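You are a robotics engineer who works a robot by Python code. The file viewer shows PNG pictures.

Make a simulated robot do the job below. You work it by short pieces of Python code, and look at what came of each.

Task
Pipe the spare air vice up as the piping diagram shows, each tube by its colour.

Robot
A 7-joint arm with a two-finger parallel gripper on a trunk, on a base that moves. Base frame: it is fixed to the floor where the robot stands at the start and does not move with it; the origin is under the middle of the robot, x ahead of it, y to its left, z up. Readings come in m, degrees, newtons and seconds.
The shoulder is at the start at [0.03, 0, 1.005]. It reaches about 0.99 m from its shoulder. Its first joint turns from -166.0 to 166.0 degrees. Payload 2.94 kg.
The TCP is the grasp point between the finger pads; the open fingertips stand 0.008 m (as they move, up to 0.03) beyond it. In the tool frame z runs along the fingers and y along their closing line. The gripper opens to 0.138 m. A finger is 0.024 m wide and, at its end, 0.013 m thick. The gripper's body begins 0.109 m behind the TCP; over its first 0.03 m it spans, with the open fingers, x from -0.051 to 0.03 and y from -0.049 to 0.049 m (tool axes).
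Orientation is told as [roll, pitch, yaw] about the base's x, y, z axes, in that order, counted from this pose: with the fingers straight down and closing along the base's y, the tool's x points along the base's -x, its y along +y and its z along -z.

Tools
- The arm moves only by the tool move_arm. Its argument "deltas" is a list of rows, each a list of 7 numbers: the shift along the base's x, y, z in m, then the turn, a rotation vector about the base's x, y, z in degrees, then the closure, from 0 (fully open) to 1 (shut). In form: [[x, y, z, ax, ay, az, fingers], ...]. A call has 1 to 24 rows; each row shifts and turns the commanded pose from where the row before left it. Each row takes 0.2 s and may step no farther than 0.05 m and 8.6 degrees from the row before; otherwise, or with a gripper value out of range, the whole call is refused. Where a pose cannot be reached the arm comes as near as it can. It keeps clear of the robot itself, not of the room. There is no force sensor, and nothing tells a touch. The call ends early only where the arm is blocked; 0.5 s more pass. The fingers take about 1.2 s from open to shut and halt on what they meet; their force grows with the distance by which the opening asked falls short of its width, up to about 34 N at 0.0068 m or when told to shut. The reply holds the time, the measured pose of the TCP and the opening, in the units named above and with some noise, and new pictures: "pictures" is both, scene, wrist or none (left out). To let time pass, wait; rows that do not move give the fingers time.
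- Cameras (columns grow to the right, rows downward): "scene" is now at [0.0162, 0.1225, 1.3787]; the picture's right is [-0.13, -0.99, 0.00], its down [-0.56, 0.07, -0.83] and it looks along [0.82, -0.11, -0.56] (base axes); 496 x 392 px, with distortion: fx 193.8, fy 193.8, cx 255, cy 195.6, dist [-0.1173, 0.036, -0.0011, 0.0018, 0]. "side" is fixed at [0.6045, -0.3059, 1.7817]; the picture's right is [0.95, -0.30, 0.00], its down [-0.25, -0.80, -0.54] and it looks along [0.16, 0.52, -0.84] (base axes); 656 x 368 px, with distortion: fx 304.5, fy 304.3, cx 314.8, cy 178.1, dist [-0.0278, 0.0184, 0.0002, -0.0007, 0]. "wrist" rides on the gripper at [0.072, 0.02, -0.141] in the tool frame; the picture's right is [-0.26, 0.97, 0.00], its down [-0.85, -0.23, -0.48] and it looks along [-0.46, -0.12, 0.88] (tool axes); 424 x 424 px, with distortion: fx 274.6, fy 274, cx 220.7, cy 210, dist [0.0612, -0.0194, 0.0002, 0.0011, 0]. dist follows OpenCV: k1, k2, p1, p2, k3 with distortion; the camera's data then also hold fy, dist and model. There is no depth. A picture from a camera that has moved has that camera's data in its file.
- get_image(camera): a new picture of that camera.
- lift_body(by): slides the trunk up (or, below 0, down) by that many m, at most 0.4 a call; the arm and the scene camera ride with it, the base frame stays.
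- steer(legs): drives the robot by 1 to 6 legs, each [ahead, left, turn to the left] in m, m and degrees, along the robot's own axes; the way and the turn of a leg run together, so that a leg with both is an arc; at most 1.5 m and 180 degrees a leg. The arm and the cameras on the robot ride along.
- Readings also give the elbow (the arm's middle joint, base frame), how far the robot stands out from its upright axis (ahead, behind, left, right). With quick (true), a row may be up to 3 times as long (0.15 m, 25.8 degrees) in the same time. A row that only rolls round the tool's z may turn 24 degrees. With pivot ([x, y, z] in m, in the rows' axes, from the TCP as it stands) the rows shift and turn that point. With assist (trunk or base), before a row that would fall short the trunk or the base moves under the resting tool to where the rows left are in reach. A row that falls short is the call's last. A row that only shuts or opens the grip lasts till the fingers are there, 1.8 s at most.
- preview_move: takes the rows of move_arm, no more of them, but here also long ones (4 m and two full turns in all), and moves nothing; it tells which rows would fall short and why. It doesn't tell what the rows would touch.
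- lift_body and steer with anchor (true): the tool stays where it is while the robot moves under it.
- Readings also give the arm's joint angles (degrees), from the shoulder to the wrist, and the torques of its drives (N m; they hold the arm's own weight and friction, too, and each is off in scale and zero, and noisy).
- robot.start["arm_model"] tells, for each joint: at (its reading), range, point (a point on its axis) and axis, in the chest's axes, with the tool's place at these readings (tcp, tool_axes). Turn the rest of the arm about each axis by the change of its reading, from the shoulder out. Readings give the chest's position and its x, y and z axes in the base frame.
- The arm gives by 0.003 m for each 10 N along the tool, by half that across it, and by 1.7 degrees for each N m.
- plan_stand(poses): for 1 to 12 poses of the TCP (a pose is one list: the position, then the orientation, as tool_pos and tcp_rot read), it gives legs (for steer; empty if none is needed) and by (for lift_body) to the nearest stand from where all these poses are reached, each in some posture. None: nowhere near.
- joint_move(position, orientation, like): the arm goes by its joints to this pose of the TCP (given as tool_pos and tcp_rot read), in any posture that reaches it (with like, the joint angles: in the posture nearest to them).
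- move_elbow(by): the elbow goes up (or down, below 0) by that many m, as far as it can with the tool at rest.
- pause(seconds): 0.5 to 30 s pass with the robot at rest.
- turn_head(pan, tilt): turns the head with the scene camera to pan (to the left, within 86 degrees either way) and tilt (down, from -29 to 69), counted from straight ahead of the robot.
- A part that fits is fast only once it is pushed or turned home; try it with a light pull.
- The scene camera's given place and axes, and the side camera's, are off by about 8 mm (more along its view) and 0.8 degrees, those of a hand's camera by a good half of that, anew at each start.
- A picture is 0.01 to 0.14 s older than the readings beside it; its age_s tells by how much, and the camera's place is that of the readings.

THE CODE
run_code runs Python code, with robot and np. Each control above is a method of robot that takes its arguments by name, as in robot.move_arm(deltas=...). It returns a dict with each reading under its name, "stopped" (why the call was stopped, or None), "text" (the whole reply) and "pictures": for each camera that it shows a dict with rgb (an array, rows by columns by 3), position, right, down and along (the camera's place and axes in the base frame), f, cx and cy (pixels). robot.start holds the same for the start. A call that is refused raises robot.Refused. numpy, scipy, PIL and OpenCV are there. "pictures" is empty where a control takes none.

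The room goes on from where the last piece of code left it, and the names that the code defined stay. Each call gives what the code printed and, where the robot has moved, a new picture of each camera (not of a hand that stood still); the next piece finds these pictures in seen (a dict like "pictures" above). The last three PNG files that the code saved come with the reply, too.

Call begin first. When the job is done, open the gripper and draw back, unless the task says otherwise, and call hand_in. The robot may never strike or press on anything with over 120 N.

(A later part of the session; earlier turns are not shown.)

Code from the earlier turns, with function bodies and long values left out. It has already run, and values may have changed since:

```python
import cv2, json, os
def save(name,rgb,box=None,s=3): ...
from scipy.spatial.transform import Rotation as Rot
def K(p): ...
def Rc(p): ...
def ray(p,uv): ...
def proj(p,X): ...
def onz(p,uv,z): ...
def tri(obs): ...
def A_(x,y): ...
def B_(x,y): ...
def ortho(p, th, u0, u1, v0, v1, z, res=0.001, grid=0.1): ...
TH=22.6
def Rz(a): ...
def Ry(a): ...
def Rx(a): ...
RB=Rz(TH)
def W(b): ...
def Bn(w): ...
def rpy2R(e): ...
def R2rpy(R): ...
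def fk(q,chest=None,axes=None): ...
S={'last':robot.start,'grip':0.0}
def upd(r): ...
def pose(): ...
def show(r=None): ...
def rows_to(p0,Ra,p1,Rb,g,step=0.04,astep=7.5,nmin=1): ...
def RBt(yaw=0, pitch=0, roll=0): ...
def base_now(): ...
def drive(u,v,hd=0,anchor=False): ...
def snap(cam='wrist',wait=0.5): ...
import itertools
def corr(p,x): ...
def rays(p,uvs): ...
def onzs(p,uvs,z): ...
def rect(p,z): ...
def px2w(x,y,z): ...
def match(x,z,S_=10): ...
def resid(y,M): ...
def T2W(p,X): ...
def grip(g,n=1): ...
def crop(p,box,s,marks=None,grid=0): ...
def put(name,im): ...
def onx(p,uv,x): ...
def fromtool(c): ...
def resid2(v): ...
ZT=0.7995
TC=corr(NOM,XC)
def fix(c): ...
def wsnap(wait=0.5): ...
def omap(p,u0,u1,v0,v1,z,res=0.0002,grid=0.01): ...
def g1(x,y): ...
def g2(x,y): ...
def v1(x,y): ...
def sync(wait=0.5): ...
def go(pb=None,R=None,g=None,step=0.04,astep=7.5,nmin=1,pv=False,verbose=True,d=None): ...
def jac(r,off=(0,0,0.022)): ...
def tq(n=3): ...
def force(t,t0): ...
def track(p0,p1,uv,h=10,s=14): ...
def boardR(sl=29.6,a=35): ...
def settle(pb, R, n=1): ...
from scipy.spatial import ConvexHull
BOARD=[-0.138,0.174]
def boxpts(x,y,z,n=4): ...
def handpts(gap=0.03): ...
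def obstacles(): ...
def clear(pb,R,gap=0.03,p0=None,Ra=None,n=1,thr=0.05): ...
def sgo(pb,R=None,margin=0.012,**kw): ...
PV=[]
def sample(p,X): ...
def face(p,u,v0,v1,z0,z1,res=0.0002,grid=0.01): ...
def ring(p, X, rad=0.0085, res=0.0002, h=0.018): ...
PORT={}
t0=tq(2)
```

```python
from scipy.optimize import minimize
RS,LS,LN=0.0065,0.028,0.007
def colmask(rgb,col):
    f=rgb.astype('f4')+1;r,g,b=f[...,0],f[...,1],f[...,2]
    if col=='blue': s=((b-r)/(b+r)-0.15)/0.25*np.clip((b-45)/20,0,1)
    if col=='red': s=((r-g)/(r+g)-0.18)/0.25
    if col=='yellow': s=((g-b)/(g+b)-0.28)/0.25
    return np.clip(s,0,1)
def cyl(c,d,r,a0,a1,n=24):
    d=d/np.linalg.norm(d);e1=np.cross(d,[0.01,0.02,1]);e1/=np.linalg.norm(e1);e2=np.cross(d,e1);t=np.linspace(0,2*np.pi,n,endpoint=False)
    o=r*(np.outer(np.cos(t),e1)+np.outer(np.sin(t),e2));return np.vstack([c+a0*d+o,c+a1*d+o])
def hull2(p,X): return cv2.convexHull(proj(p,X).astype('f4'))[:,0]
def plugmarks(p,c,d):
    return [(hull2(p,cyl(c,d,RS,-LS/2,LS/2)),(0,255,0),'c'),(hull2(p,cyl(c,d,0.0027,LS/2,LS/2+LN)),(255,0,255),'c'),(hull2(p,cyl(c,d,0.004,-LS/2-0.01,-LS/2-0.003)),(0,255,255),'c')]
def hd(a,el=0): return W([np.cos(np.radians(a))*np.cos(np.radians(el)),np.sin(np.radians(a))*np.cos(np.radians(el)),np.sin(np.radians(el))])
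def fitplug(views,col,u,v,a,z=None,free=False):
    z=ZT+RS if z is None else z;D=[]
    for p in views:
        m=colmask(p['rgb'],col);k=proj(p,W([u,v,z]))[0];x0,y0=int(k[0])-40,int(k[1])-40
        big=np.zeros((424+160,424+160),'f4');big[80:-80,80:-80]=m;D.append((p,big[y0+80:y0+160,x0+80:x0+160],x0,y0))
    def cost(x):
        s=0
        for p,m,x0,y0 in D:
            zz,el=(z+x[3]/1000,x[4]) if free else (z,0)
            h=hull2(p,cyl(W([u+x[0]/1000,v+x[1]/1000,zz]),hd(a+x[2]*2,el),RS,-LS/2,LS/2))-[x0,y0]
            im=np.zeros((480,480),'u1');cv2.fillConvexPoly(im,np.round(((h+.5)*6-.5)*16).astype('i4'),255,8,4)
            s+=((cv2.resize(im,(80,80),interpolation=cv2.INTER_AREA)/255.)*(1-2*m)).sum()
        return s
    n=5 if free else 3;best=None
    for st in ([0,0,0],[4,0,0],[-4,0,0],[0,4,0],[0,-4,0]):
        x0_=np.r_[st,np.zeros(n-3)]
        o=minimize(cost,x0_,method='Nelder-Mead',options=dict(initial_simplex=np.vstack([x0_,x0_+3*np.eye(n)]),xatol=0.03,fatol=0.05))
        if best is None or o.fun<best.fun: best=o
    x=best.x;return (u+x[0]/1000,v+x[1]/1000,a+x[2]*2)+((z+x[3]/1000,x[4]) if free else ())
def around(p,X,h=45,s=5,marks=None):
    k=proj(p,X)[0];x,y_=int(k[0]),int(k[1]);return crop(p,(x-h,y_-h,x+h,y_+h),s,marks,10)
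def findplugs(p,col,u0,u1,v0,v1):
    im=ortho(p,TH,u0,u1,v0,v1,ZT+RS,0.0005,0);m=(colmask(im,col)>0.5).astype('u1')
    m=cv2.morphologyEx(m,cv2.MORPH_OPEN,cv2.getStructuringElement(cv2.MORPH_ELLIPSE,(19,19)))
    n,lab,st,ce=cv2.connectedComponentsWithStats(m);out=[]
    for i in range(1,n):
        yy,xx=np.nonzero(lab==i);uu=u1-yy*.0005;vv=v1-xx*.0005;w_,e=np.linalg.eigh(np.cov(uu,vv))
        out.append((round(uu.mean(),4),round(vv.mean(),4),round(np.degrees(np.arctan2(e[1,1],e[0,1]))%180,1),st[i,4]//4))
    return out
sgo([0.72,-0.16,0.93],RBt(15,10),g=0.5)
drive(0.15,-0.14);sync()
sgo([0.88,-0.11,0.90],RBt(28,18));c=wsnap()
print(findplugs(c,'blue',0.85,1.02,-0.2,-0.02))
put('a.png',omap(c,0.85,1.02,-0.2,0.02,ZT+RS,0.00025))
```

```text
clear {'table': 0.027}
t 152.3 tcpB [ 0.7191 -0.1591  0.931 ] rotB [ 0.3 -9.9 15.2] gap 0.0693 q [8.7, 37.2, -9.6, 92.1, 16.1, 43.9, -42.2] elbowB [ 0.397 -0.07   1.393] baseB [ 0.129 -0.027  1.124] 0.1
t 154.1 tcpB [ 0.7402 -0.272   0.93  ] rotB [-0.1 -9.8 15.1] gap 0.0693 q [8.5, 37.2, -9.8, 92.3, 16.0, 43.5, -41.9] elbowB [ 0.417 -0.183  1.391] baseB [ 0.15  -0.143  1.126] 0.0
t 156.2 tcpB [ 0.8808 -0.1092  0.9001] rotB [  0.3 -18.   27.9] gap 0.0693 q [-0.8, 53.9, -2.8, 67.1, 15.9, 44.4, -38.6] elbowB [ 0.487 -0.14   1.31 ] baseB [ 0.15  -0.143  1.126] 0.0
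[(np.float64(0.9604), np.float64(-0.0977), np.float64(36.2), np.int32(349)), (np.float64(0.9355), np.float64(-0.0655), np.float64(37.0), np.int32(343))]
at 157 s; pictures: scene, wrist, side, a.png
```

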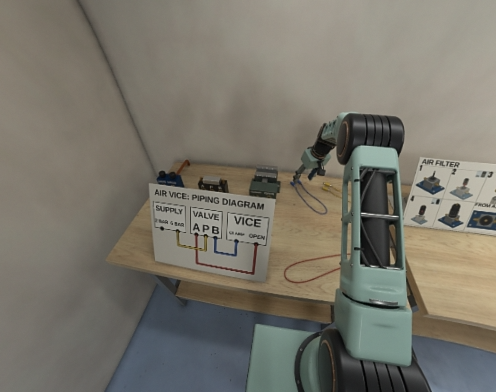

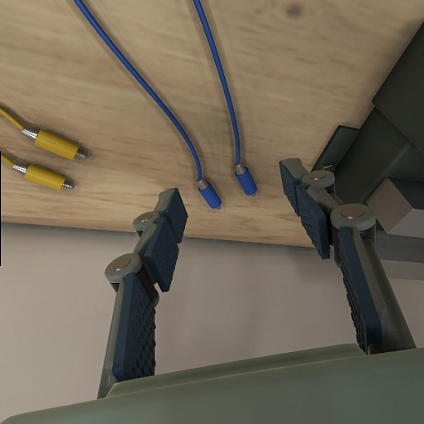

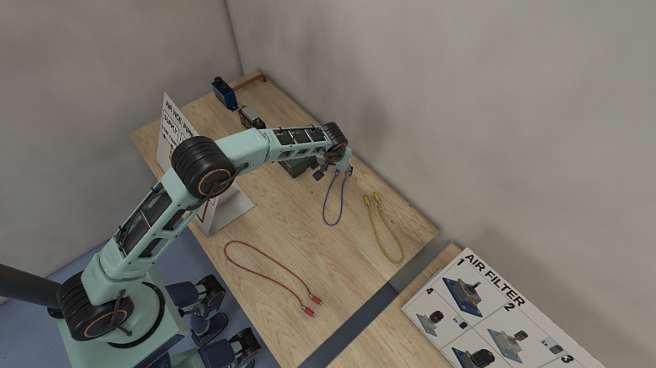

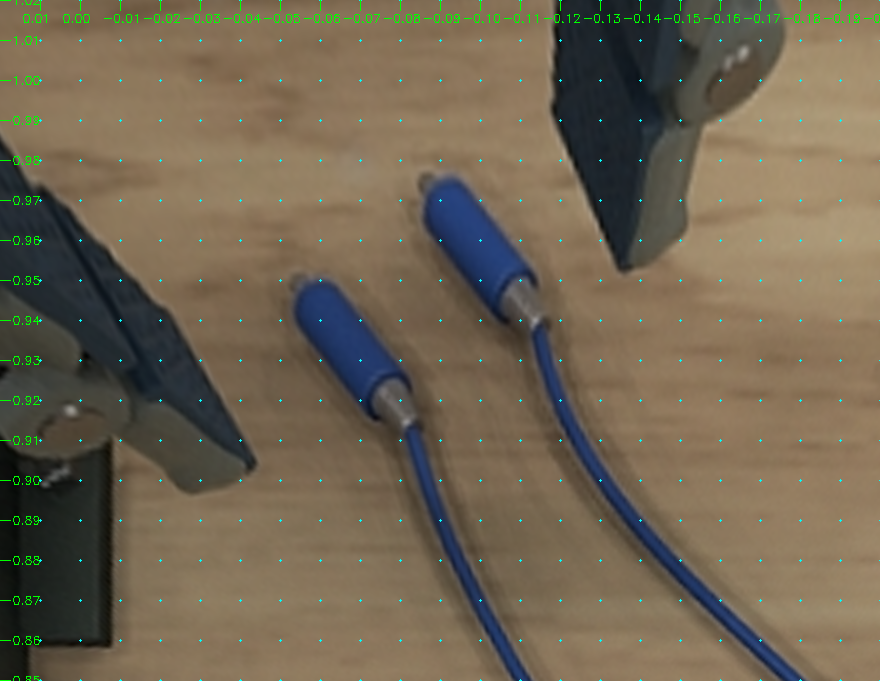

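```python
TIP=0.0295
def grasp_pose(u,v,a,p,hgt=0.0012,back=0.005):
    pr=np.radians(p);R=RBt(a,p)
    f=LS/2-back-(TIP*np.sin(pr)+0.012*np.cos(pr))
    return np.array([u+f*np.cos(np.radians(a)),v+f*np.sin(np.radians(a)),ZT+hgt+TIP*np.cos(pr)+0.012*abs(np.sin(pr))]),R
b1=fitplug([c],'blue',0.9355,-0.0655,37);b2=fitplug([c],'blue',0.9604,-0.0977,37);print(b1,b2)
for b in (b1,b2):
    for p_ in (12,15,18,22):
        gp,R=grasp_pose(*b,p_);print(p_,clear(gp,R,0.028));go(gp,R,pv=True)
for p_ in (5,10,15,20):
    for v in (0.042,0.102,0.28,0.35,0.52):
        gp,R=grasp_pose(0.778-0.014-0.02,v,0,p_);gp[2]+=0.04;print(p_,v,clear(gp,R,0.028))
put('a.png',around(c,W([0.95,-0.08,ZT]),45,8,plugmarks(c,W([*b1[:2],ZT+RS]),hd(b1[2]))+plugmarks(c,W([*b2[:2],ZT+RS]),hd(b2[2]))))
```

```text
(np.float64(0.9356884045771945), np.float64(-0.06536528354890617), np.float64(37.93359282989605)) (np.float64(0.9603119091752182), np.float64(-0.09774773553970988), np.float64(37.60148626112391))
12 {'vice': 0.039, 'table': 0.001}
every row is in reach
15 {'vice': 0.04, 'table': 0.001}
every row is in reach
18 {'vice': 0.041, 'table': 0.001}
every row is in reach
22 {'vice': 0.042, 'table': 0.001}
every row is in reach
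12 {'wall': 0.04, 'table': 0.001}
would fall short: row 3 (row 3: the arm is stretched; short by 0.016 m and 2.0 degrees; no clear posture reaches the last pose from here; it does with the base 0.1 m ahead and 0.0 to the left; it does with the tool turned by [26.0, -15.0, 0.0] degrees about the base axes; with assist the robot looks for a place from which the rows are in reach)
15 {'wall': 0.046, 'table': 0.001}
would fall short: row 3 (row 3: the arm is stretched; short by 0.004 m and 0.0 degrees; no clear posture reaches the last pose from here; it does with the base 0.1 m ahead and 0.0 to the left; it does with the tool turned by [4.0, -14.0, -3.0] degrees about the base axes; with assist the robot looks for a place from which the rows are in reach)
18 {'table': 0.001}
every row is in reach
22 {'table': 0.001}
every row is in reach
5 0.042 {'board': 0.05, 'vice': 0.025, 'table': 0.041}
5 0.102 {'board': 0.05, 'vice': 0.025, 'table': 0.041}
5 0.28 {'board': 0.05, 'valve': 0.025, 'table': 0.041}
5 0.35 {'board': 0.05, 'valve': 0.025, 'table': 0.041}
5 0.52 {'supply': 0.025, 'table': 0.041}
10 0.042 {'board': 0.034, 'vice': 0.025, 'table': 0.041}
10 0.102 {'board': 0.034, 'vice': 0.025, 'table': 0.041}
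10 0.28 {'board': 0.034, 'valve': 0.025, 'table': 0.041}
10 0.35 {'board': 0.034, 'valve': 0.025, 'table': 0.041}
10 0.52 {'supply': 0.025, 'table': 0.041}
15 0.042 {'board': 0.016, 'vice': 0.025, 'table': 0.041}
15 0.102 {'board': 0.016, 'vice': 0.025, 'table': 0.041}
15 0.28 {'board': 0.016, 'valve': 0.025, 'table': 0.041}
15 0.35 {'board': 0.016, 'valve': 0.025, 'table': 0.041}
15 0.52 {'supply': 0.025, 'table': 0.041}
20 0.042 {'board': -0.001, 'vice': 0.025, 'table': 0.041}
20 0.102 {'board': -0.001, 'vice': 0.025, 'table': 0.041}
20 0.28 {'board': -0.001, 'valve': 0.025, 'table': 0.041}
20 0.35 {'board': -0.001, 'valve': 0.025, 'table': 0.041}
20 0.52 {'board': 0.04, 'supply': 0.025, 'table': 0.041}
at 157 s; pictures: scene, wrist, side, a.png
```

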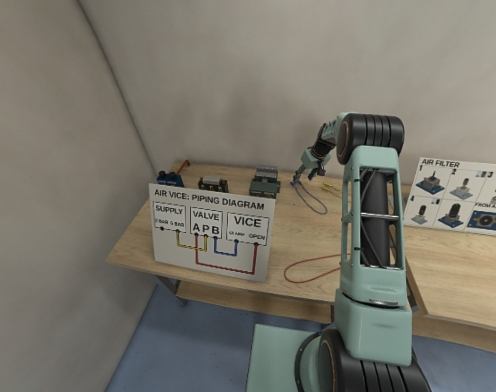

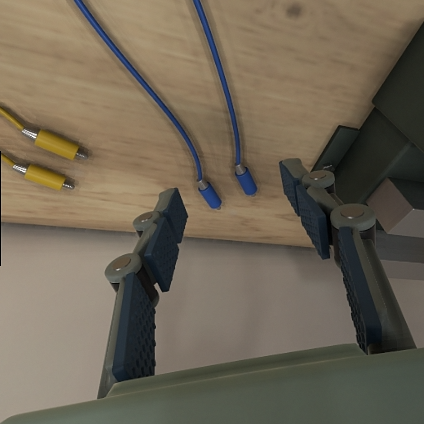

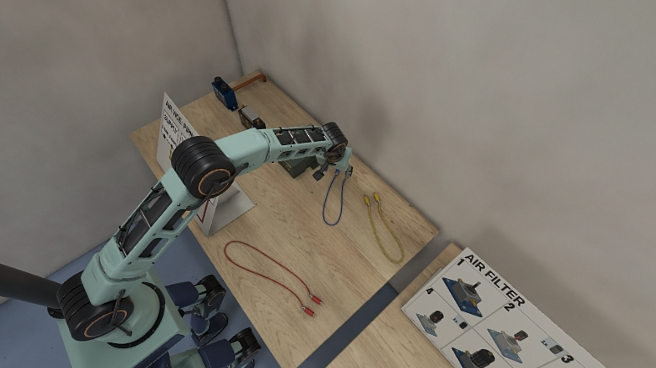

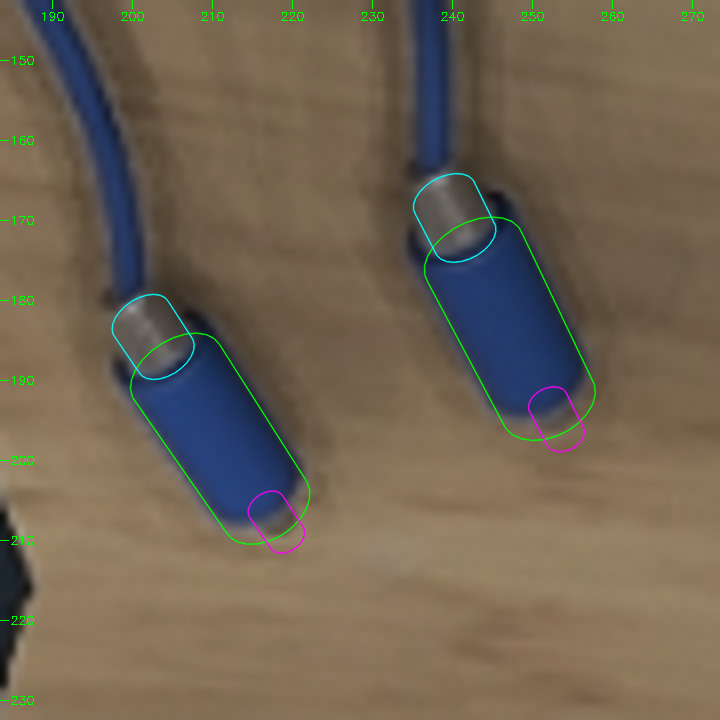

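```python
def nutpts(c,d): return np.vstack([cyl(c,d,0.0055,-LS/2,-LS/2),cyl(c,d,0.0035,-LS/2-0.01,-LS/2-0.01)])
def plugmarks(p,c,d):
    return [(hull2(p,cyl(c,d,RS,-LS/2,LS/2)),(0,255,0),'c'),(hull2(p,cyl(c,d,0.0027,LS/2,LS/2+LN)),(255,0,255),'c'),(hull2(p,nutpts(c,d)),(0,255,255),'c')]
def fitplug(views,col,u,v,a,z=None,free=False):
    z=ZT+RS if z is None else z;D=[]
    for p in views:
        m=colmask(p['rgb'],col);k=proj(p,W([u,v,z]))[0];x0,y0=int(k[0])-40,int(k[1])-40
        big=np.zeros((424+160,424+160),'f4');big[80:-80,80:-80]=m;D.append((p,big[y0+80:y0+160,x0+80:x0+160],x0,y0))
    def cost(x):
        s=0
        for p,m,x0,y0 in D:
            zz,el=(z+x[3]/1000,x[4]) if free else (z,0)
            c_,d_=W([u+x[0]/1000,v+x[1]/1000,zz]),hd(a+x[2]*2,el)
            im=np.zeros((480,480),'u1')
            def fill(X,val): cv2.fillConvexPoly(im,np.round(((hull2(p,X)-[x0,y0]+.5)*6-.5)*16).astype('i4'),val,8,4)
            fill(cyl(c_,d_,RS,-LS/2,LS/2),255);ax=(p['position']-c_)@d_
            if ax<-LS/2: fill(nutpts(c_,d_),0)
            if ax>LS/2: fill(cyl(c_,d_,0.0027,LS/2,LS/2+LN),0)
            s+=((cv2.resize(im,(80,80),interpolation=cv2.INTER_AREA)/255.)*(1-2*m)).sum()
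        return s
    n=5 if free else 3;best=None
    for st in ([0,0,0],[3,0,0],[-3,0,0],[0,3,0],[0,-3,0]):
        x0_=np.r_[st,np.zeros(n-3)]
        o=minimize(cost,x0_,method='Nelder-Mead',options=dict(initial_simplex=np.vstack([x0_,x0_+3*np.eye(n)]),xatol=0.03,fatol=0.05))
        if best is None or o.fun<best.fun: best=o
    x=best.x;return np.array((u+x[0]/1000,v+x[1]/1000,a+x[2]*2)+((z+x[3]/1000,x[4]) if free else ()))
b1=fitplug([c],'blue',*b1);print(b1)
gp,R=grasp_pose(*b1,13)
sgo(gp+[0,0,0.03],R,g=0.72);c2=wsnap()
b1=fitplug([c2],'blue',*b1);print(b1)
put('a.png',np.hstack([around(k,W([*b1[:2],ZT]),35,8,plugmarks(k,W([*b1[:2],ZT+RS]),hd(b1[2]))) for k in (c,c2)]))
```

```text
[ 0.9315 -0.0686 38.1126]
clear {'vice': 0.027, 'table': 0.031}
t 158.0 tcpB [ 0.9231 -0.0724  0.8618] rotB [  0.1 -13.   38.1] gap 0.038 q [-3.4, 72.6, -2.9, 35.0, 11.6, 62.2, -40.0] elbowB [ 0.531 -0.122  1.196] baseB [ 0.15  -0.143  1.126] 0.0
[ 0.9298 -0.0688 37.9704]
at 158 s; pictures: scene, wrist, side, a.png
```

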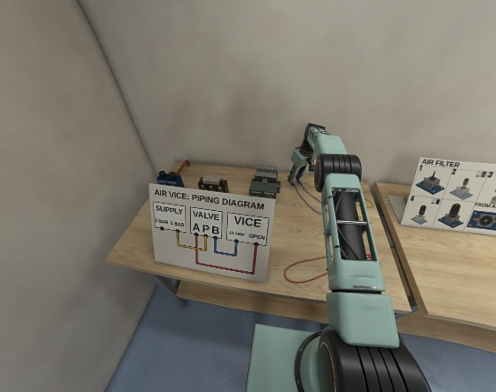

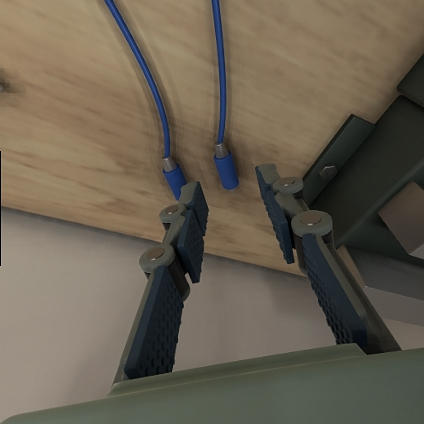

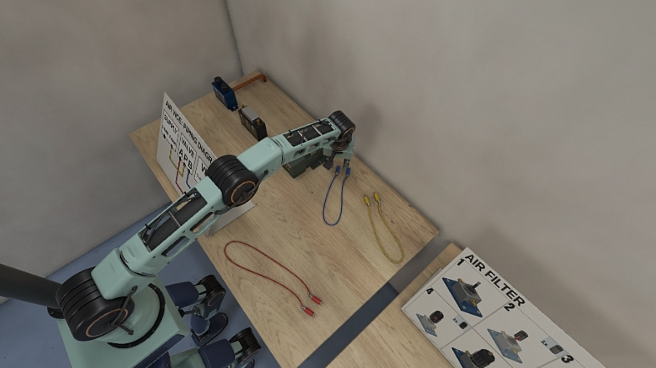

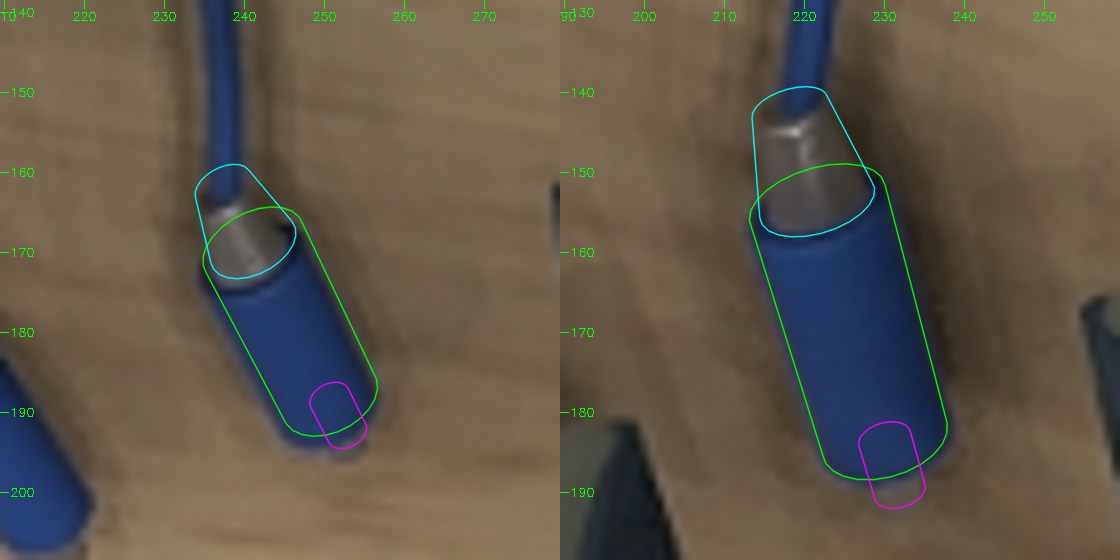

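```python
HELD={}
def touchdown(maxd=0.006,thr=0.9):
    go(d=[0,0,-0.001],verbose=False);t0=tq(2)
    for i in range(int(maxd/0.0006)):
        go(d=[0,0,-0.0006],verbose=False);F=force(tq(1),t0)
        if F[2]<-thr: return F
    print('no touch',F);return F
def pick(col,b,p,g=0.8,back=0.005,margin=0.008):
    gp,R=grasp_pose(*b,p,0.0,back)
    sgo(gp+[0,0,0.022],R,g=g,verbose=False,step=0.02,margin=margin);c=sync()
    b=fitplug([c],col,*b);gp,R=grasp_pose(*b,p,0.0,back)
    go(gp+[0,0,0.016],R,verbose=False);go(gp+[0,0,0.004],R,verbose=False,step=0.006)
    F=touchdown(0.007);c1=wsnap()
    grip(0.87);grip(1.0);c2=wsnap()
    print('plug',b,'touch',F.round(1),'tcp',Bn(c2['tp']),'want',gp,'gap',c2['gap'])
    pr=np.radians(p)
    # plug in the tool frame (nominal)
    d=np.array([-np.cos(pr),0,np.sin(pr)]);up=np.array([-np.sin(pr),0,-np.cos(pr)])
    cen=np.array([0.012,0,TIP])+up*RS;cen=cen+d*((np.array([-0.012,0,TIP])-cen)@d+back-LS/2)
    HELD.update(col=col,p=p,d=d,up=up,c=cen,views=[c,c1,c2])
    return c2
def heldpic(c,s=7,box=(190,130,280,240),extra=[]):
    t=dict(TC);t['rgb']=c['rgb'];return crop(c,box,s,plugmarks(t,HELD['c'],HELD['d'])+extra,10)
c2=pick('blue',b1,13)
go(d=[-0.01,-0.005,0.03],step=0.01);c3=wsnap();print(HELD['c'],c3['gap'])
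put('a.png',np.hstack([heldpic(k) for k in (HELD['views'][1],c2,c3)]))
```

```text
plug [ 0.931  -0.0703 38.0111] touch [-0.  0. -2.] tcp [ 0.9229 -0.0763  0.8304] want [ 0.9236 -0.076   0.8309] gap 0.0142
t 173.3 tcpB [ 0.9138 -0.0801  0.8602] rotB [  0.1 -13.   38.1] gap 0.0142 q [-2.8, 69.0, -2.4, 42.4, 11.6, 58.5, -41.2] elbowB [ 0.527 -0.126  1.221] baseB [ 0.15  -0.143  1.126] 0.0
[-0.0035  0.      0.0264] 0.0142
at 174 s; pictures: scene, wrist, side, a.png
```

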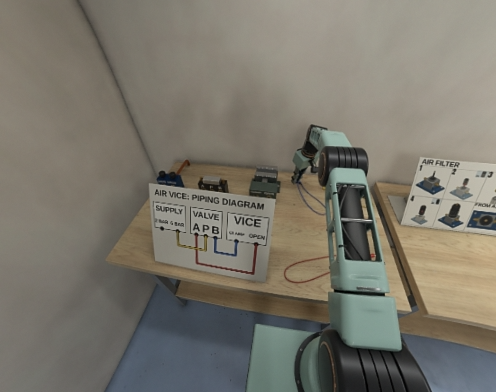

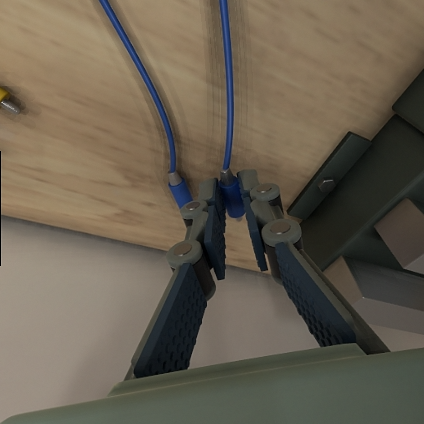

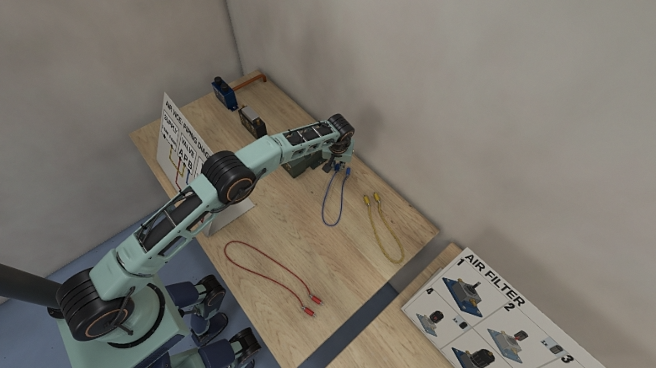

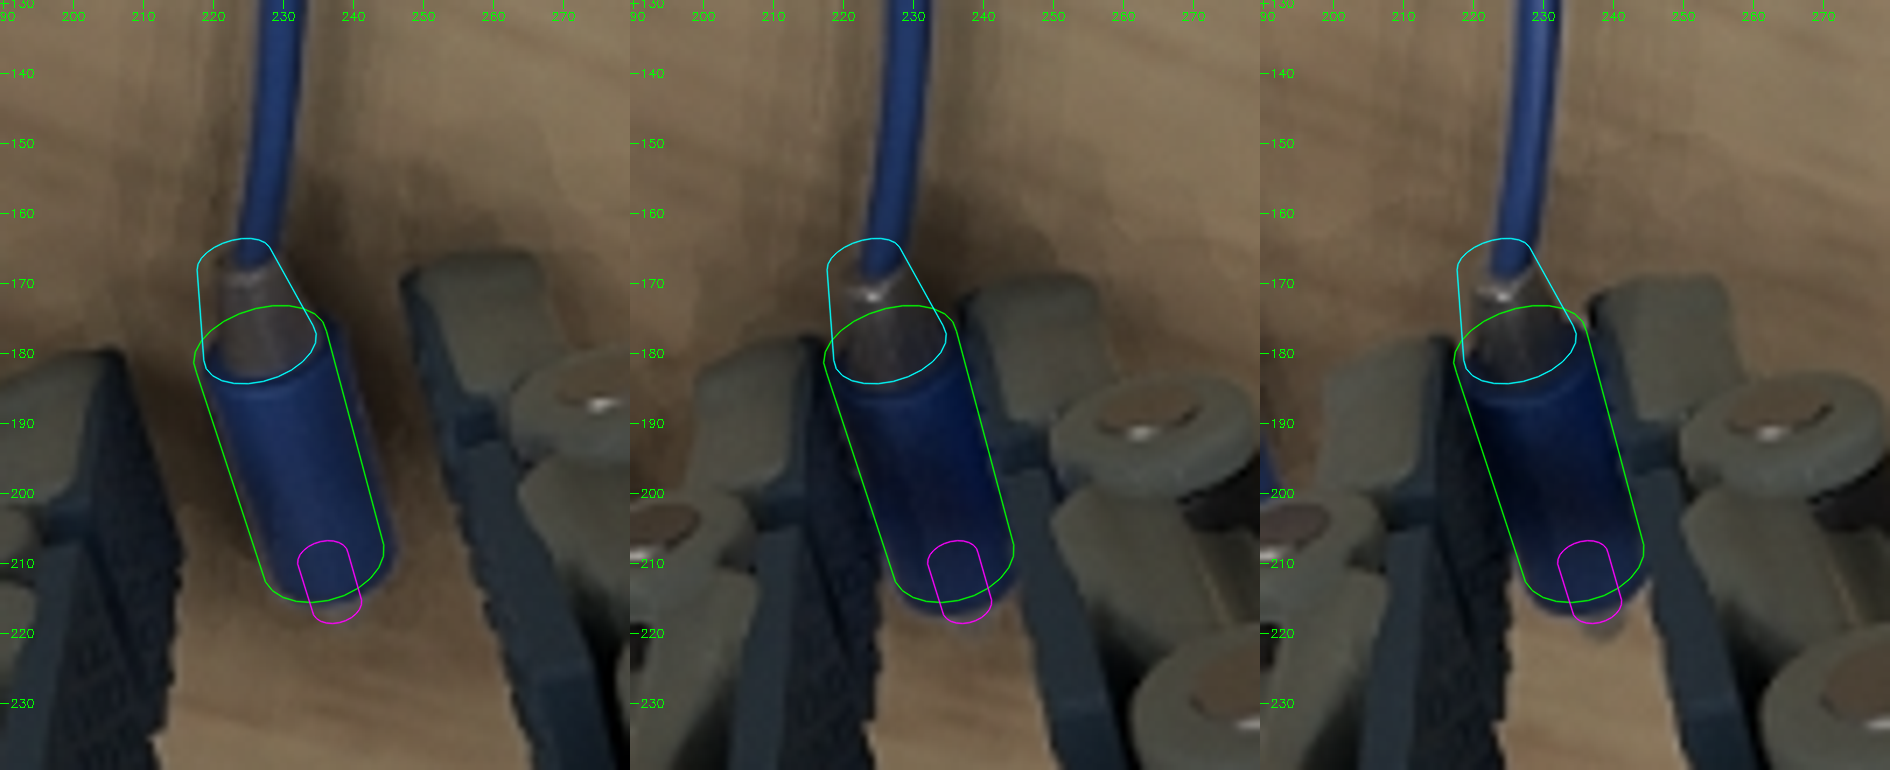

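```python
RS=0.007
HELD['c']=HELD['c']+0.001*HELD['up']+0.0011*HELD['d']+np.array([0,0.0004,0])
def portpose(P_,stand,dy=0,dz=0):
    # TCP pose that puts the nipple's tip 'stand' before the port
    R=RBt(0,HELD['p']);tip=HELD['c']+HELD['d']*(LS/2+LN)
    return np.array(P_)+[-stand,dy,dz]-Bn(R@tip),R
sgo([0.82,-0.10,0.88],RBt(30,13),step=0.02)
sgo([0.73,-0.08,0.885],RBt(20,13),step=0.02)
pb,R=portpose(PORT['CLAMP'],0.02);print(pb)
sgo([pb[0],0.0,pb[2]+0.005],R,step=0.02)
sgo(pb,R,step=0.02);c=sync()
X,r_,s=ring(c,PORT['CLAMP'],0.0095);print(X,s)
def ringmarks(c,X):
    t=np.linspace(0,6.29,30);return [(proj(c,[W(np.array(X)+r*np.array([0,np.cos(a),np.sin(a)])) for a in t]),(255,255,0),'c') for r in(0.003,0.0095)]
put('a.png',heldpic(c,7,(185,150,295,280),ringmarks(c,PORT['CLAMP'])))
```

```text
clear {'table': 0.028}
t 175.2 tcpB [ 0.8202 -0.1002  0.8817] rotB [  0.2 -12.9  30. ] gap 0.0142 q [-3.8, 48.8, -4.3, 79.6, 14.4, 41.3, -38.8] elbowB [ 0.473 -0.123  1.335] baseB [ 0.15  -0.143  1.124] 0.0
clear {'table': 0.049}
t 176.6 tcpB [ 0.7304 -0.0804  0.8861] rotB [  0. -13.  20.] gap 0.0142 q [-10.1, 36.5, -7.1, 103.0, 15.9, 29.1, -28.5] elbowB [ 0.415 -0.104  1.394] baseB [ 0.15  -0.143  1.124] 0.0
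[0.7263 0.1014 0.8698]
clear {'board': 0.013, 'vice': 0.032, 'table': 0.043}
t 178.1 tcpB [ 0.7259 -0.0001  0.8756] rotB [  0.  -13.3   0.1] gap 0.0142 q [-30.6, 40.2, -19.0, 100.8, 17.2, 28.9, 2.9] elbowB [ 0.407 -0.019  1.381] baseB [ 0.15  -0.143  1.124] 0.0
clear {'board': 0.014, 'vice': 0.033, 'table': 0.038}
t 179.8 tcpB [0.7265 0.102  0.8702] rotB [  0.3 -13.1   0.1] gap 0.0142 q [-41.7, 45.8, -21.9, 91.8, 17.6, 33.8, 13.8] elbowB [0.396 0.033 1.353] baseB [ 0.15  -0.143  1.124] 0.0
[0.7777 0.102  0.8457] 0.7327384948730469
at 180 s; pictures: scene, wrist, side, a.png
```

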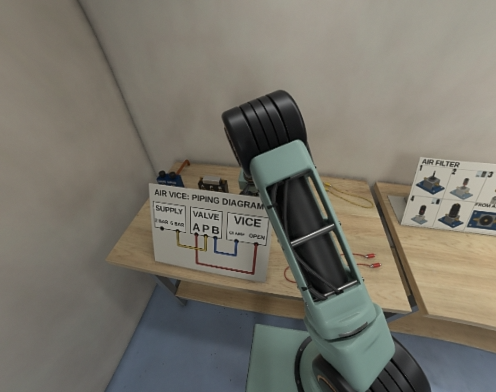

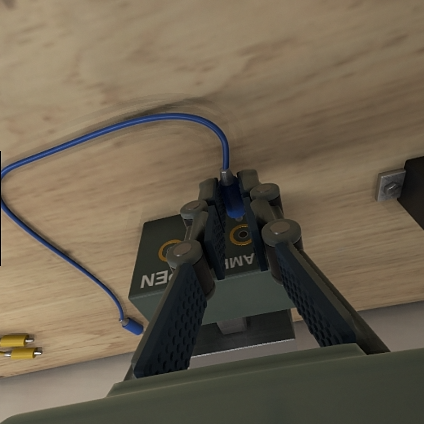

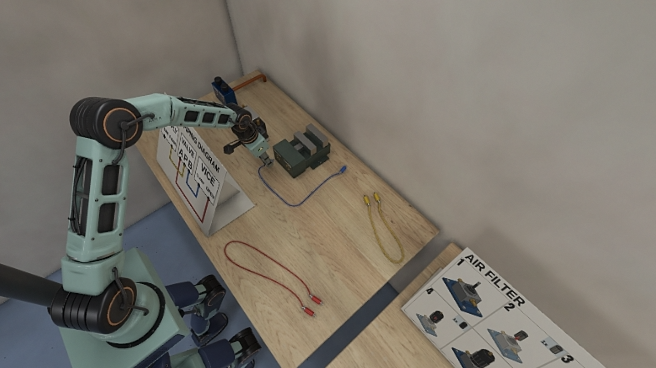

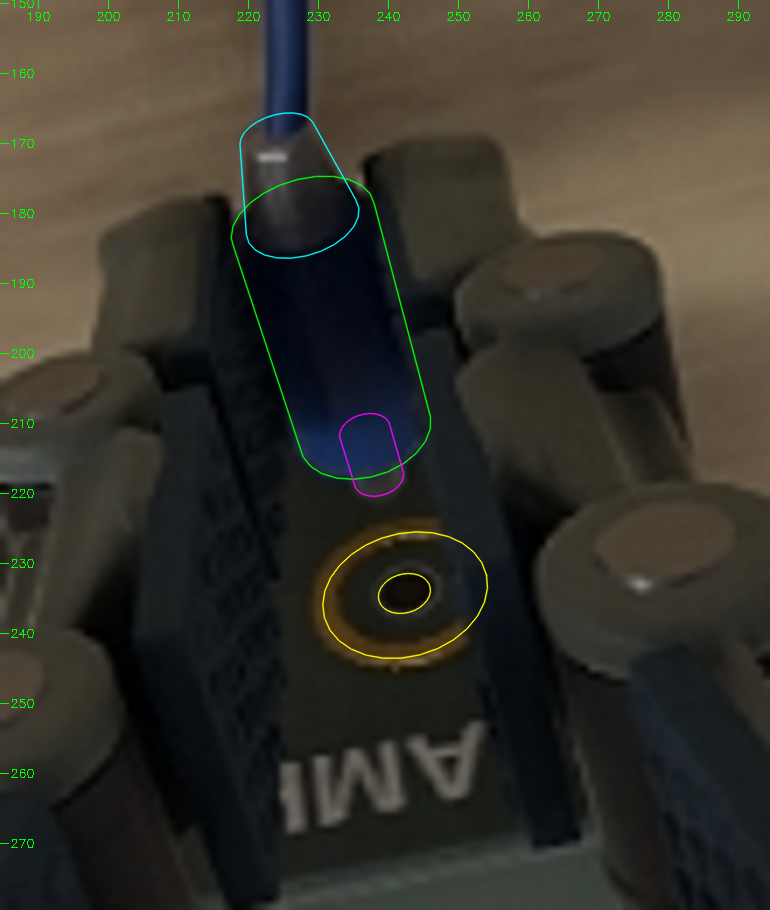

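```python
def tipB(c): return Bn(c['tp']+c['tR']@(HELD['c']+HELD['d']*(LS/2+LN)))
def align(P_,stands=(0.01,0.005,0.003)):
    for st in stands:
        c=wsnap();X,_,s=ring(c,P_,0.0095,h=0.0165)
        e=(X if s>0.45 else np.array(P_))-tipB(c);print('err mm',(e*1000).round(1),'score %.2f'%s,'axis',Bn(c['tR']@HELD['d']).round(3))
        go(d=[e[0]-st,e[1],e[2]],step=0.005,verbose=False)
    c=wsnap();X,_,s=ring(c,P_,0.0095,h=0.0165);print('err mm',((X-tipB(c))*1000).round(1),'score %.2f'%s);return c,X
def push(P_,n,step=0.001,fmax=12,t0=None):
    global T0
    if t0 is None: T0=tq(2)
    for i in range(n):
        go(d=[step,0,0],verbose=False);F=force(tq(1),T0);c=wsnap()
        print(i,'cmd %.4f'%Bn(S['cmd'][0])[0],'tip-port',((tipB(c)-P_)*1000).round(1),'F',F.round(1),c['gap'])
        if np.linalg.norm(F)>fmax: break
    return c
c,X=align(PORT['CLAMP'])
c2=push(PORT['CLAMP'],12,fmax=8)
put('a.png',np.hstack([heldpic(k,7,(195,160,285,260),ringmarks(k,PORT['CLAMP'])) for k in (c,c2)]))
```

```text
err mm [19.1 -0.9 -0.7] score 0.73 axis [1.    0.002 0.001]
err mm [10.7 -0.1 -0.7] score 0.66 axis [1.    0.002 0.001]
err mm [ 5.8  0.5 -0.9] score 0.57 axis [1.    0.002 0.001]
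err mm [ 2.2 -0.1  0.7] score 0.57
0 cmd 0.7457 tip-port [-1.2 -1.6 -1.3] F [0.2 0.4 0.5] 0.0142
1 cmd 0.7467 tip-port [-0.2 -0.9 -1.2] F [ 2.2  0.5 -0.1] 0.0142
2 cmd 0.7477 tip-port [-0.1 -0.9 -1.3] F [2.5 0.6 0.5] 0.0142
3 cmd 0.7487 tip-port [ 0.3 -0.4 -1.6] F [3.6 0.9 0.4] 0.0142
4 cmd 0.7497 tip-port [ 0.3 -0.8 -1.1] F [4.5 0.8 0. ] 0.0142
5 cmd 0.7507 tip-port [ 0.6 -0.1 -0.6] F [5.4 1.1 0.1] 0.0142
6 cmd 0.7517 tip-port [ 1.1 -0.4 -1.3] F [ 5.9  1.2 -0.1] 0.0142
7 cmd 0.7527 tip-port [ 2.9 -0.4 -0.7] F [ 6.6 -0.1  0. ] 0.0142
8 cmd 0.7537 tip-port [ 2.9 -0.5 -2. ] F [ 7.4  1.1 -0.3] 0.0142
9 cmd 0.7547 tip-port [ 2.7  0.3 -0.8] F [ 9.1  0.3 -0.6] 0.0142
at 199 s; pictures: scene, wrist, side, a.png
```

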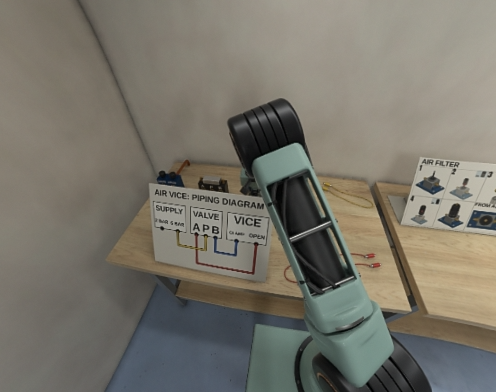

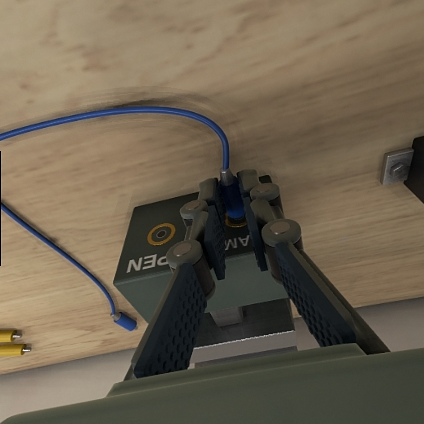

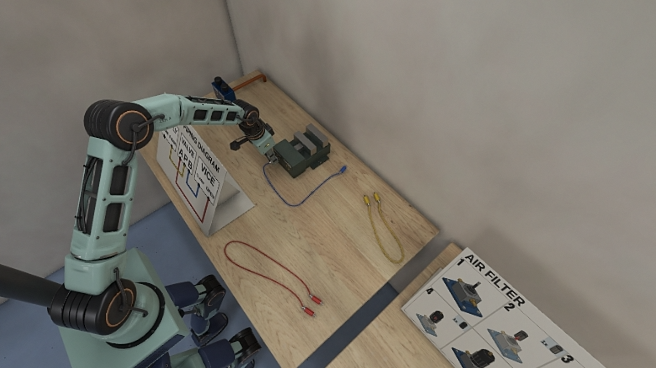

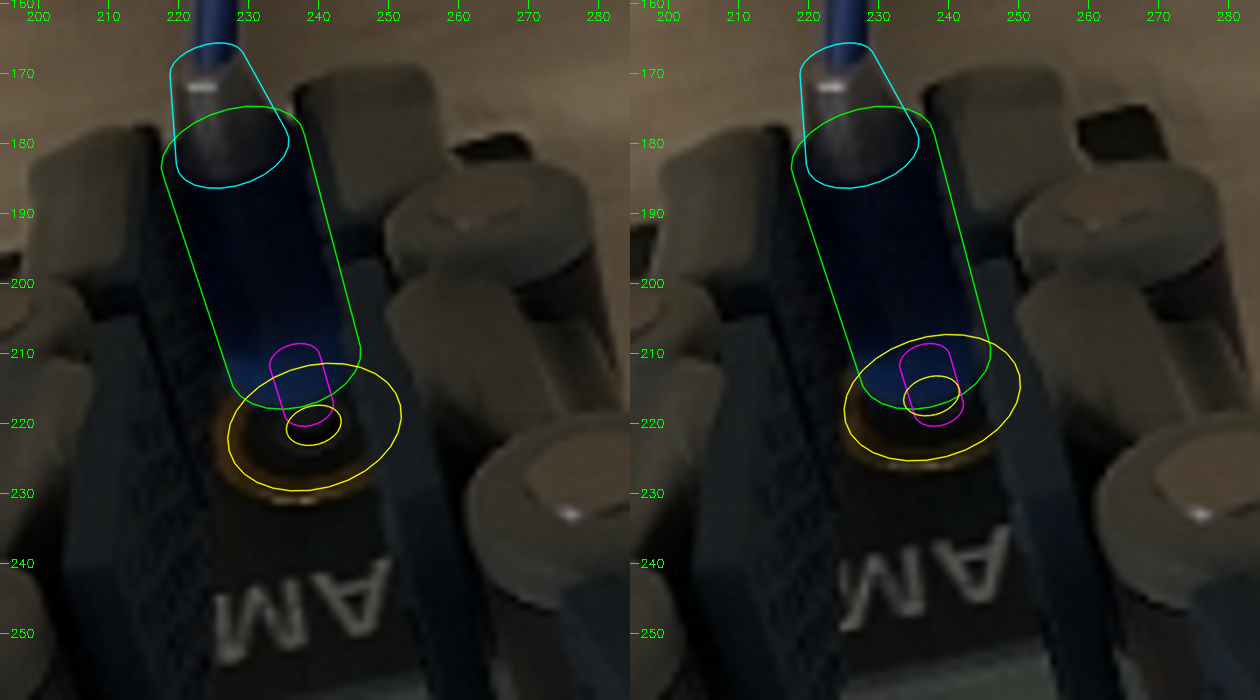

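```python
c3=push(PORT['CLAMP'],12,fmax=21,t0=T0)
put('a.png',np.hstack([heldpic(k,7,(195,160,285,260),ringmarks(k,PORT['CLAMP'])) for k in (c2,c3)]))
```

```text
0 cmd 0.7557 tip-port [ 2.9  0.3 -0.8] F [ 9.6  0.2 -0.4] 0.0142
1 cmd 0.7567 tip-port [ 2.9 -0.3 -0.4] F [11.5  0.7 -0.2] 0.0142
2 cmd 0.7577 tip-port [ 4.6 -0.7 -1.5] F [13.8  1.4 -2.1] 0.0142
3 cmd 0.7587 tip-port [ 4.8 -0.8 -1.5] F [14.8  1.8 -2.1] 0.0142
4 cmd 0.7597 tip-port [ 7.9 -0.2 -1. ] F [10.6  1.6  0.5] 0.0142
5 cmd 0.7607 tip-port [ 8.1 -0.1 -1.1] F [10.8  2.1  0.2] 0.0142
6 cmd 0.7617 tip-port [ 8.4 -0.2 -1. ] F [11.3  1.3 -1.4] 0.0142
7 cmd 0.7627 tip-port [ 8.5 -0.2 -1.1] F [13.2  1.3 -1.9] 0.0142
8 cmd 0.7637 tip-port [ 8.1  0.4 -0.6] F [14.5  1.6 -0.7] 0.0142
9 cmd 0.7647 tip-port [ 8.4  0.3 -1.3] F [16.4  2.1 -0.9] 0.0142
10 cmd 0.7657 tip-port [ 7.9 -0.3 -1.6] F [18.8  2.7 -3.1] 0.0142
11 cmd 0.7667 tip-port [ 8.2 -0.1 -1.7] F [20.7  3.2 -3.1] 0.0142
at 216 s; pictures: scene, wrist, side, a.png
```

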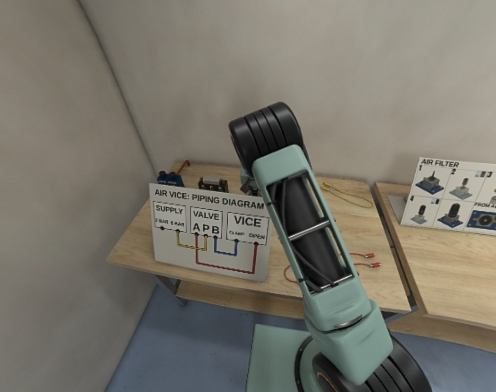

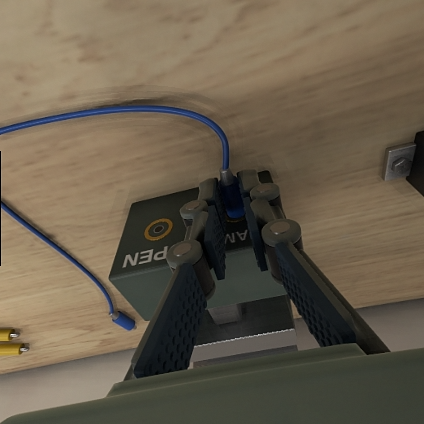

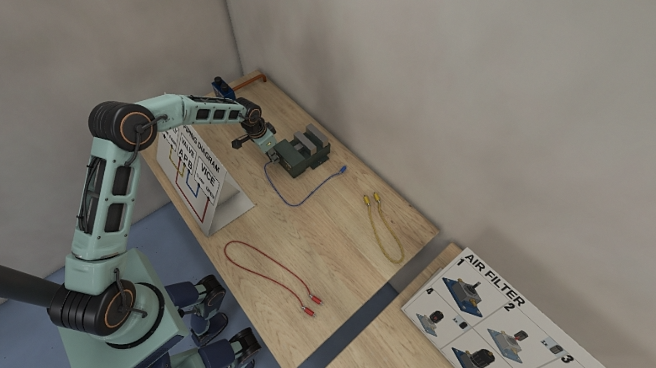

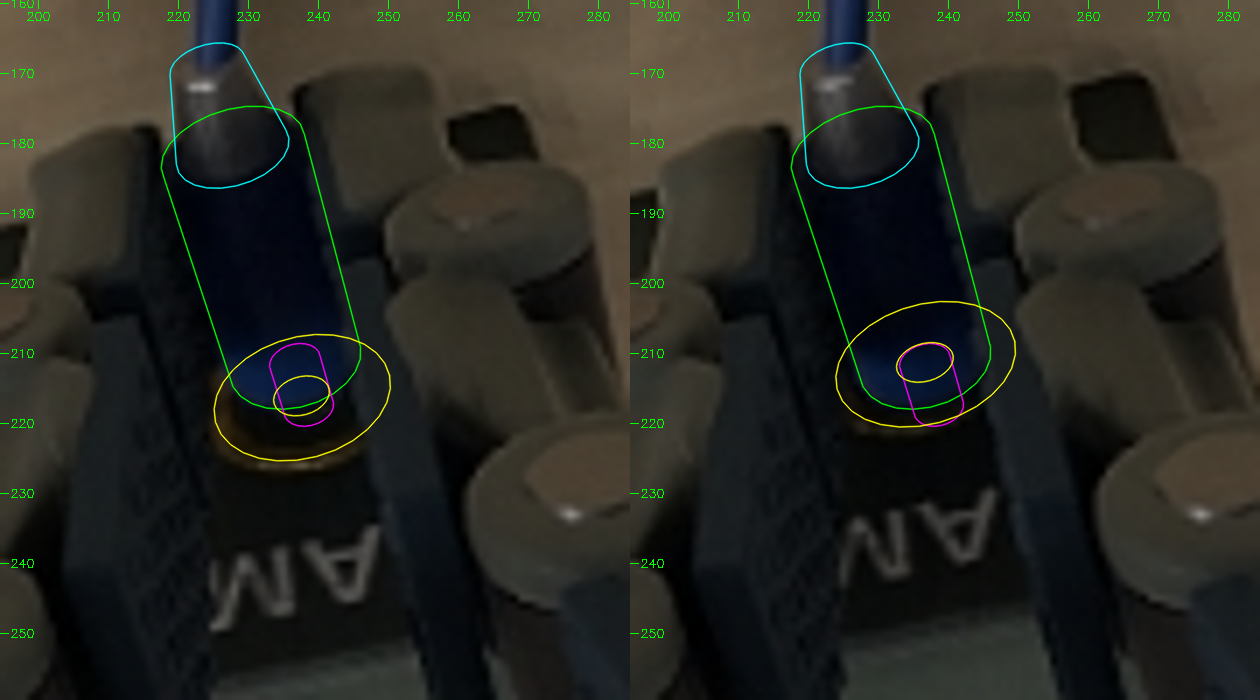

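```python
go(d=[-0.008,0,0],step=0.004,verbose=False)
c4=push(PORT['CLAMP'],7,step=-0.001,fmax=30,t0=T0)
```

```text
0 cmd 0.7577 tip-port [ 7.8 -0.6 -2. ] F [6.2 2.4 0.8] 0.0142
1 cmd 0.7567 tip-port [ 8.2 -0.7 -1.7] F [3.1 2.1 1.5] 0.0142
2 cmd 0.7557 tip-port [ 8.3  0.1 -1.6] F [0.8 2.3 1.6] 0.0142
3 cmd 0.7547 tip-port [ 8.2  0.1 -1.7] F [0.7 2.3 1.2] 0.0142
4 cmd 0.7537 tip-port [ 8.4  0.1 -1.5] F [-1.7  1.9  1.3] 0.0142
5 cmd 0.7527 tip-port [ 8.4  0.2 -1.5] F [-3.7  1.5  1.4] 0.0142
6 cmd 0.7517 tip-port [ 8.4  0.4 -1.9] F [-5.1  1.2  1.4] 0.0142
at 226 s; pictures: scene, wrist, side
```

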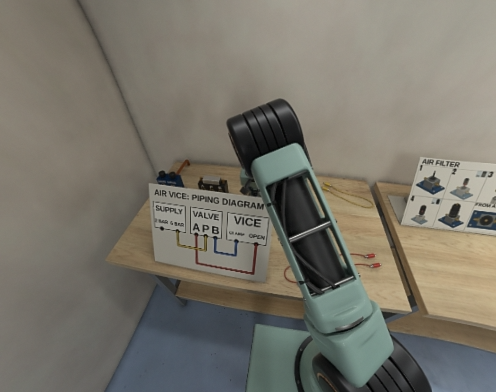

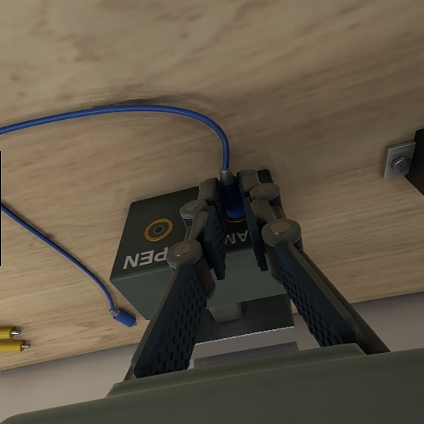

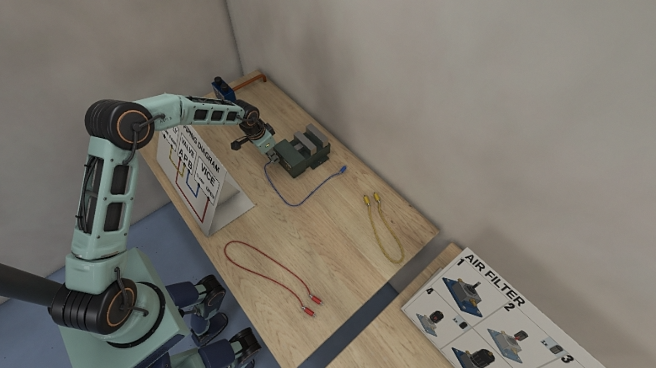

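```python
go(d=[0.004,-0.0007,0],step=0.004,verbose=False)
grip(0.78)
go(d=[-0.003,0,0.06],step=0.012)
sgo([0.73,0.10,0.94],RBt(0,5),g=0.3);c=wsnap();ims=[c['rgb']]
sgo([0.72,0.10,0.97],RBt(0,0))
drive(0.14,0.12);sync()
VV=[]
for pb,ang in [([0.725,0.22,0.945],(30,8)),([0.72,0.31,0.945],(0,3)),([0.73,0.40,0.945],(-25,8)),([0.72,0.47,0.945],(20,8)),([0.715,0.55,0.94],(0,12))]:
    sgo(pb,RBt(*ang),g=0.2);VV.append(wsnap())
ims+=[c['rgb'] for c in VV]
put('a.png',np.vstack([np.hstack(ims[:3]),np.hstack(ims[3:])]))
```

```text
t 229.1 tcpB [0.7491 0.0995 0.9279] rotB [  0.3 -12.9  -0.2] gap 0.0311 q [-40.6, 43.1, -23.1, 85.3, 15.2, 42.7, 14.8] elbowB [0.393 0.027 1.365] baseB [ 0.15  -0.143  1.125] 0.0
clear {'board': 0.048, 'vice': 0.025}
t 230.0 tcpB [0.727  0.0998 0.9395] rotB [-0.2 -4.9 -0. ] gap 0.0964 q [-39.5, 43.8, -23.2, 80.7, 16.9, 54.5, 13.4] elbowB [0.398 0.021 1.363] baseB [ 0.15  -0.143  1.125] 0.0
clear {'vice': 0.038}
t 231.2 tcpB [0.7174 0.0978 0.9704] rotB [-0.1  0.   0. ] gap 0.0969 q [-37.7, 43.2, -22.5, 75.9, 16.8, 64.1, 13.4] elbowB [0.403 0.013 1.368] baseB [ 0.15  -0.143  1.125] 0.0
t 234.1 tcpB [0.7082 0.3576 0.9722] rotB [-0.1  0.   0. ] gap 0.0969 q [-37.7, 43.1, -22.5, 76.0, 16.8, 64.2, 13.4] elbowB [0.389 0.273 1.366] baseB [0.14  0.12  1.125] -0.1
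clear {'board': 0.033, 'vice': 0.04, 'valve': 0.033}
t 236.1 tcpB [0.724 0.222 0.947] rotB [-0.2 -7.9 30.2] gap 0.11 q [-18.9, 35.0, -13.5, 93.3, 14.9, 45.8, -31.8] elbowB [0.391 0.185 1.402] baseB [0.14  0.12  1.125] -0.1
clear {'board': 0.033, 'vice': 0.04, 'valve': 0.028}
t 238.4 tcpB [0.7193 0.3105 0.946 ] rotB [-0.2 -3.2  0.2] gap 0.11 q [-35.1, 42.1, -23.4, 82.9, 17.5, 55.7, 7.7] elbowB [0.393 0.258 1.372] baseB [0.14  0.12  1.124] -0.1
clear {'board': 0.045, 'valve': 0.026, 'supply': 0.025}
t 240.2 tcpB [0.7281 0.3976 0.9449] rotB [ -0.2  -8.2 -25.1] gap 0.11 q [-47.1, 49.1, -30.6, 73.3, 19.0, 58.1, 42.5] elbowB [0.381 0.319 1.337] baseB [0.14  0.12  1.124] -0.1
clear {'board': 0.032, 'valve': 0.027, 'supply': 0.025}
t 242.3 tcpB [0.7211 0.4684 0.9455] rotB [-0.2 -8.  20.2] gap 0.11 q [-42.7, 48.8, -17.0, 69.0, 13.1, 56.1, 5.4] elbowB [0.392 0.308 1.336] baseB [0.14  0.12  1.124] -0.1
clear {'board': 0.031, 'valve': 0.026, 'supply': 0.034}
t 244.0 tcpB [0.7151 0.55   0.9398] rotB [ -0.2 -12.   -0.1] gap 0.11 q [-52.3, 57.0, -23.6, 56.4, 13.5, 60.2, 34.6] elbowB [0.376 0.361 1.294] baseB [0.14  0.12  1.124] -0.1
at 244 s; pictures: scene, wrist, side, a.png
```

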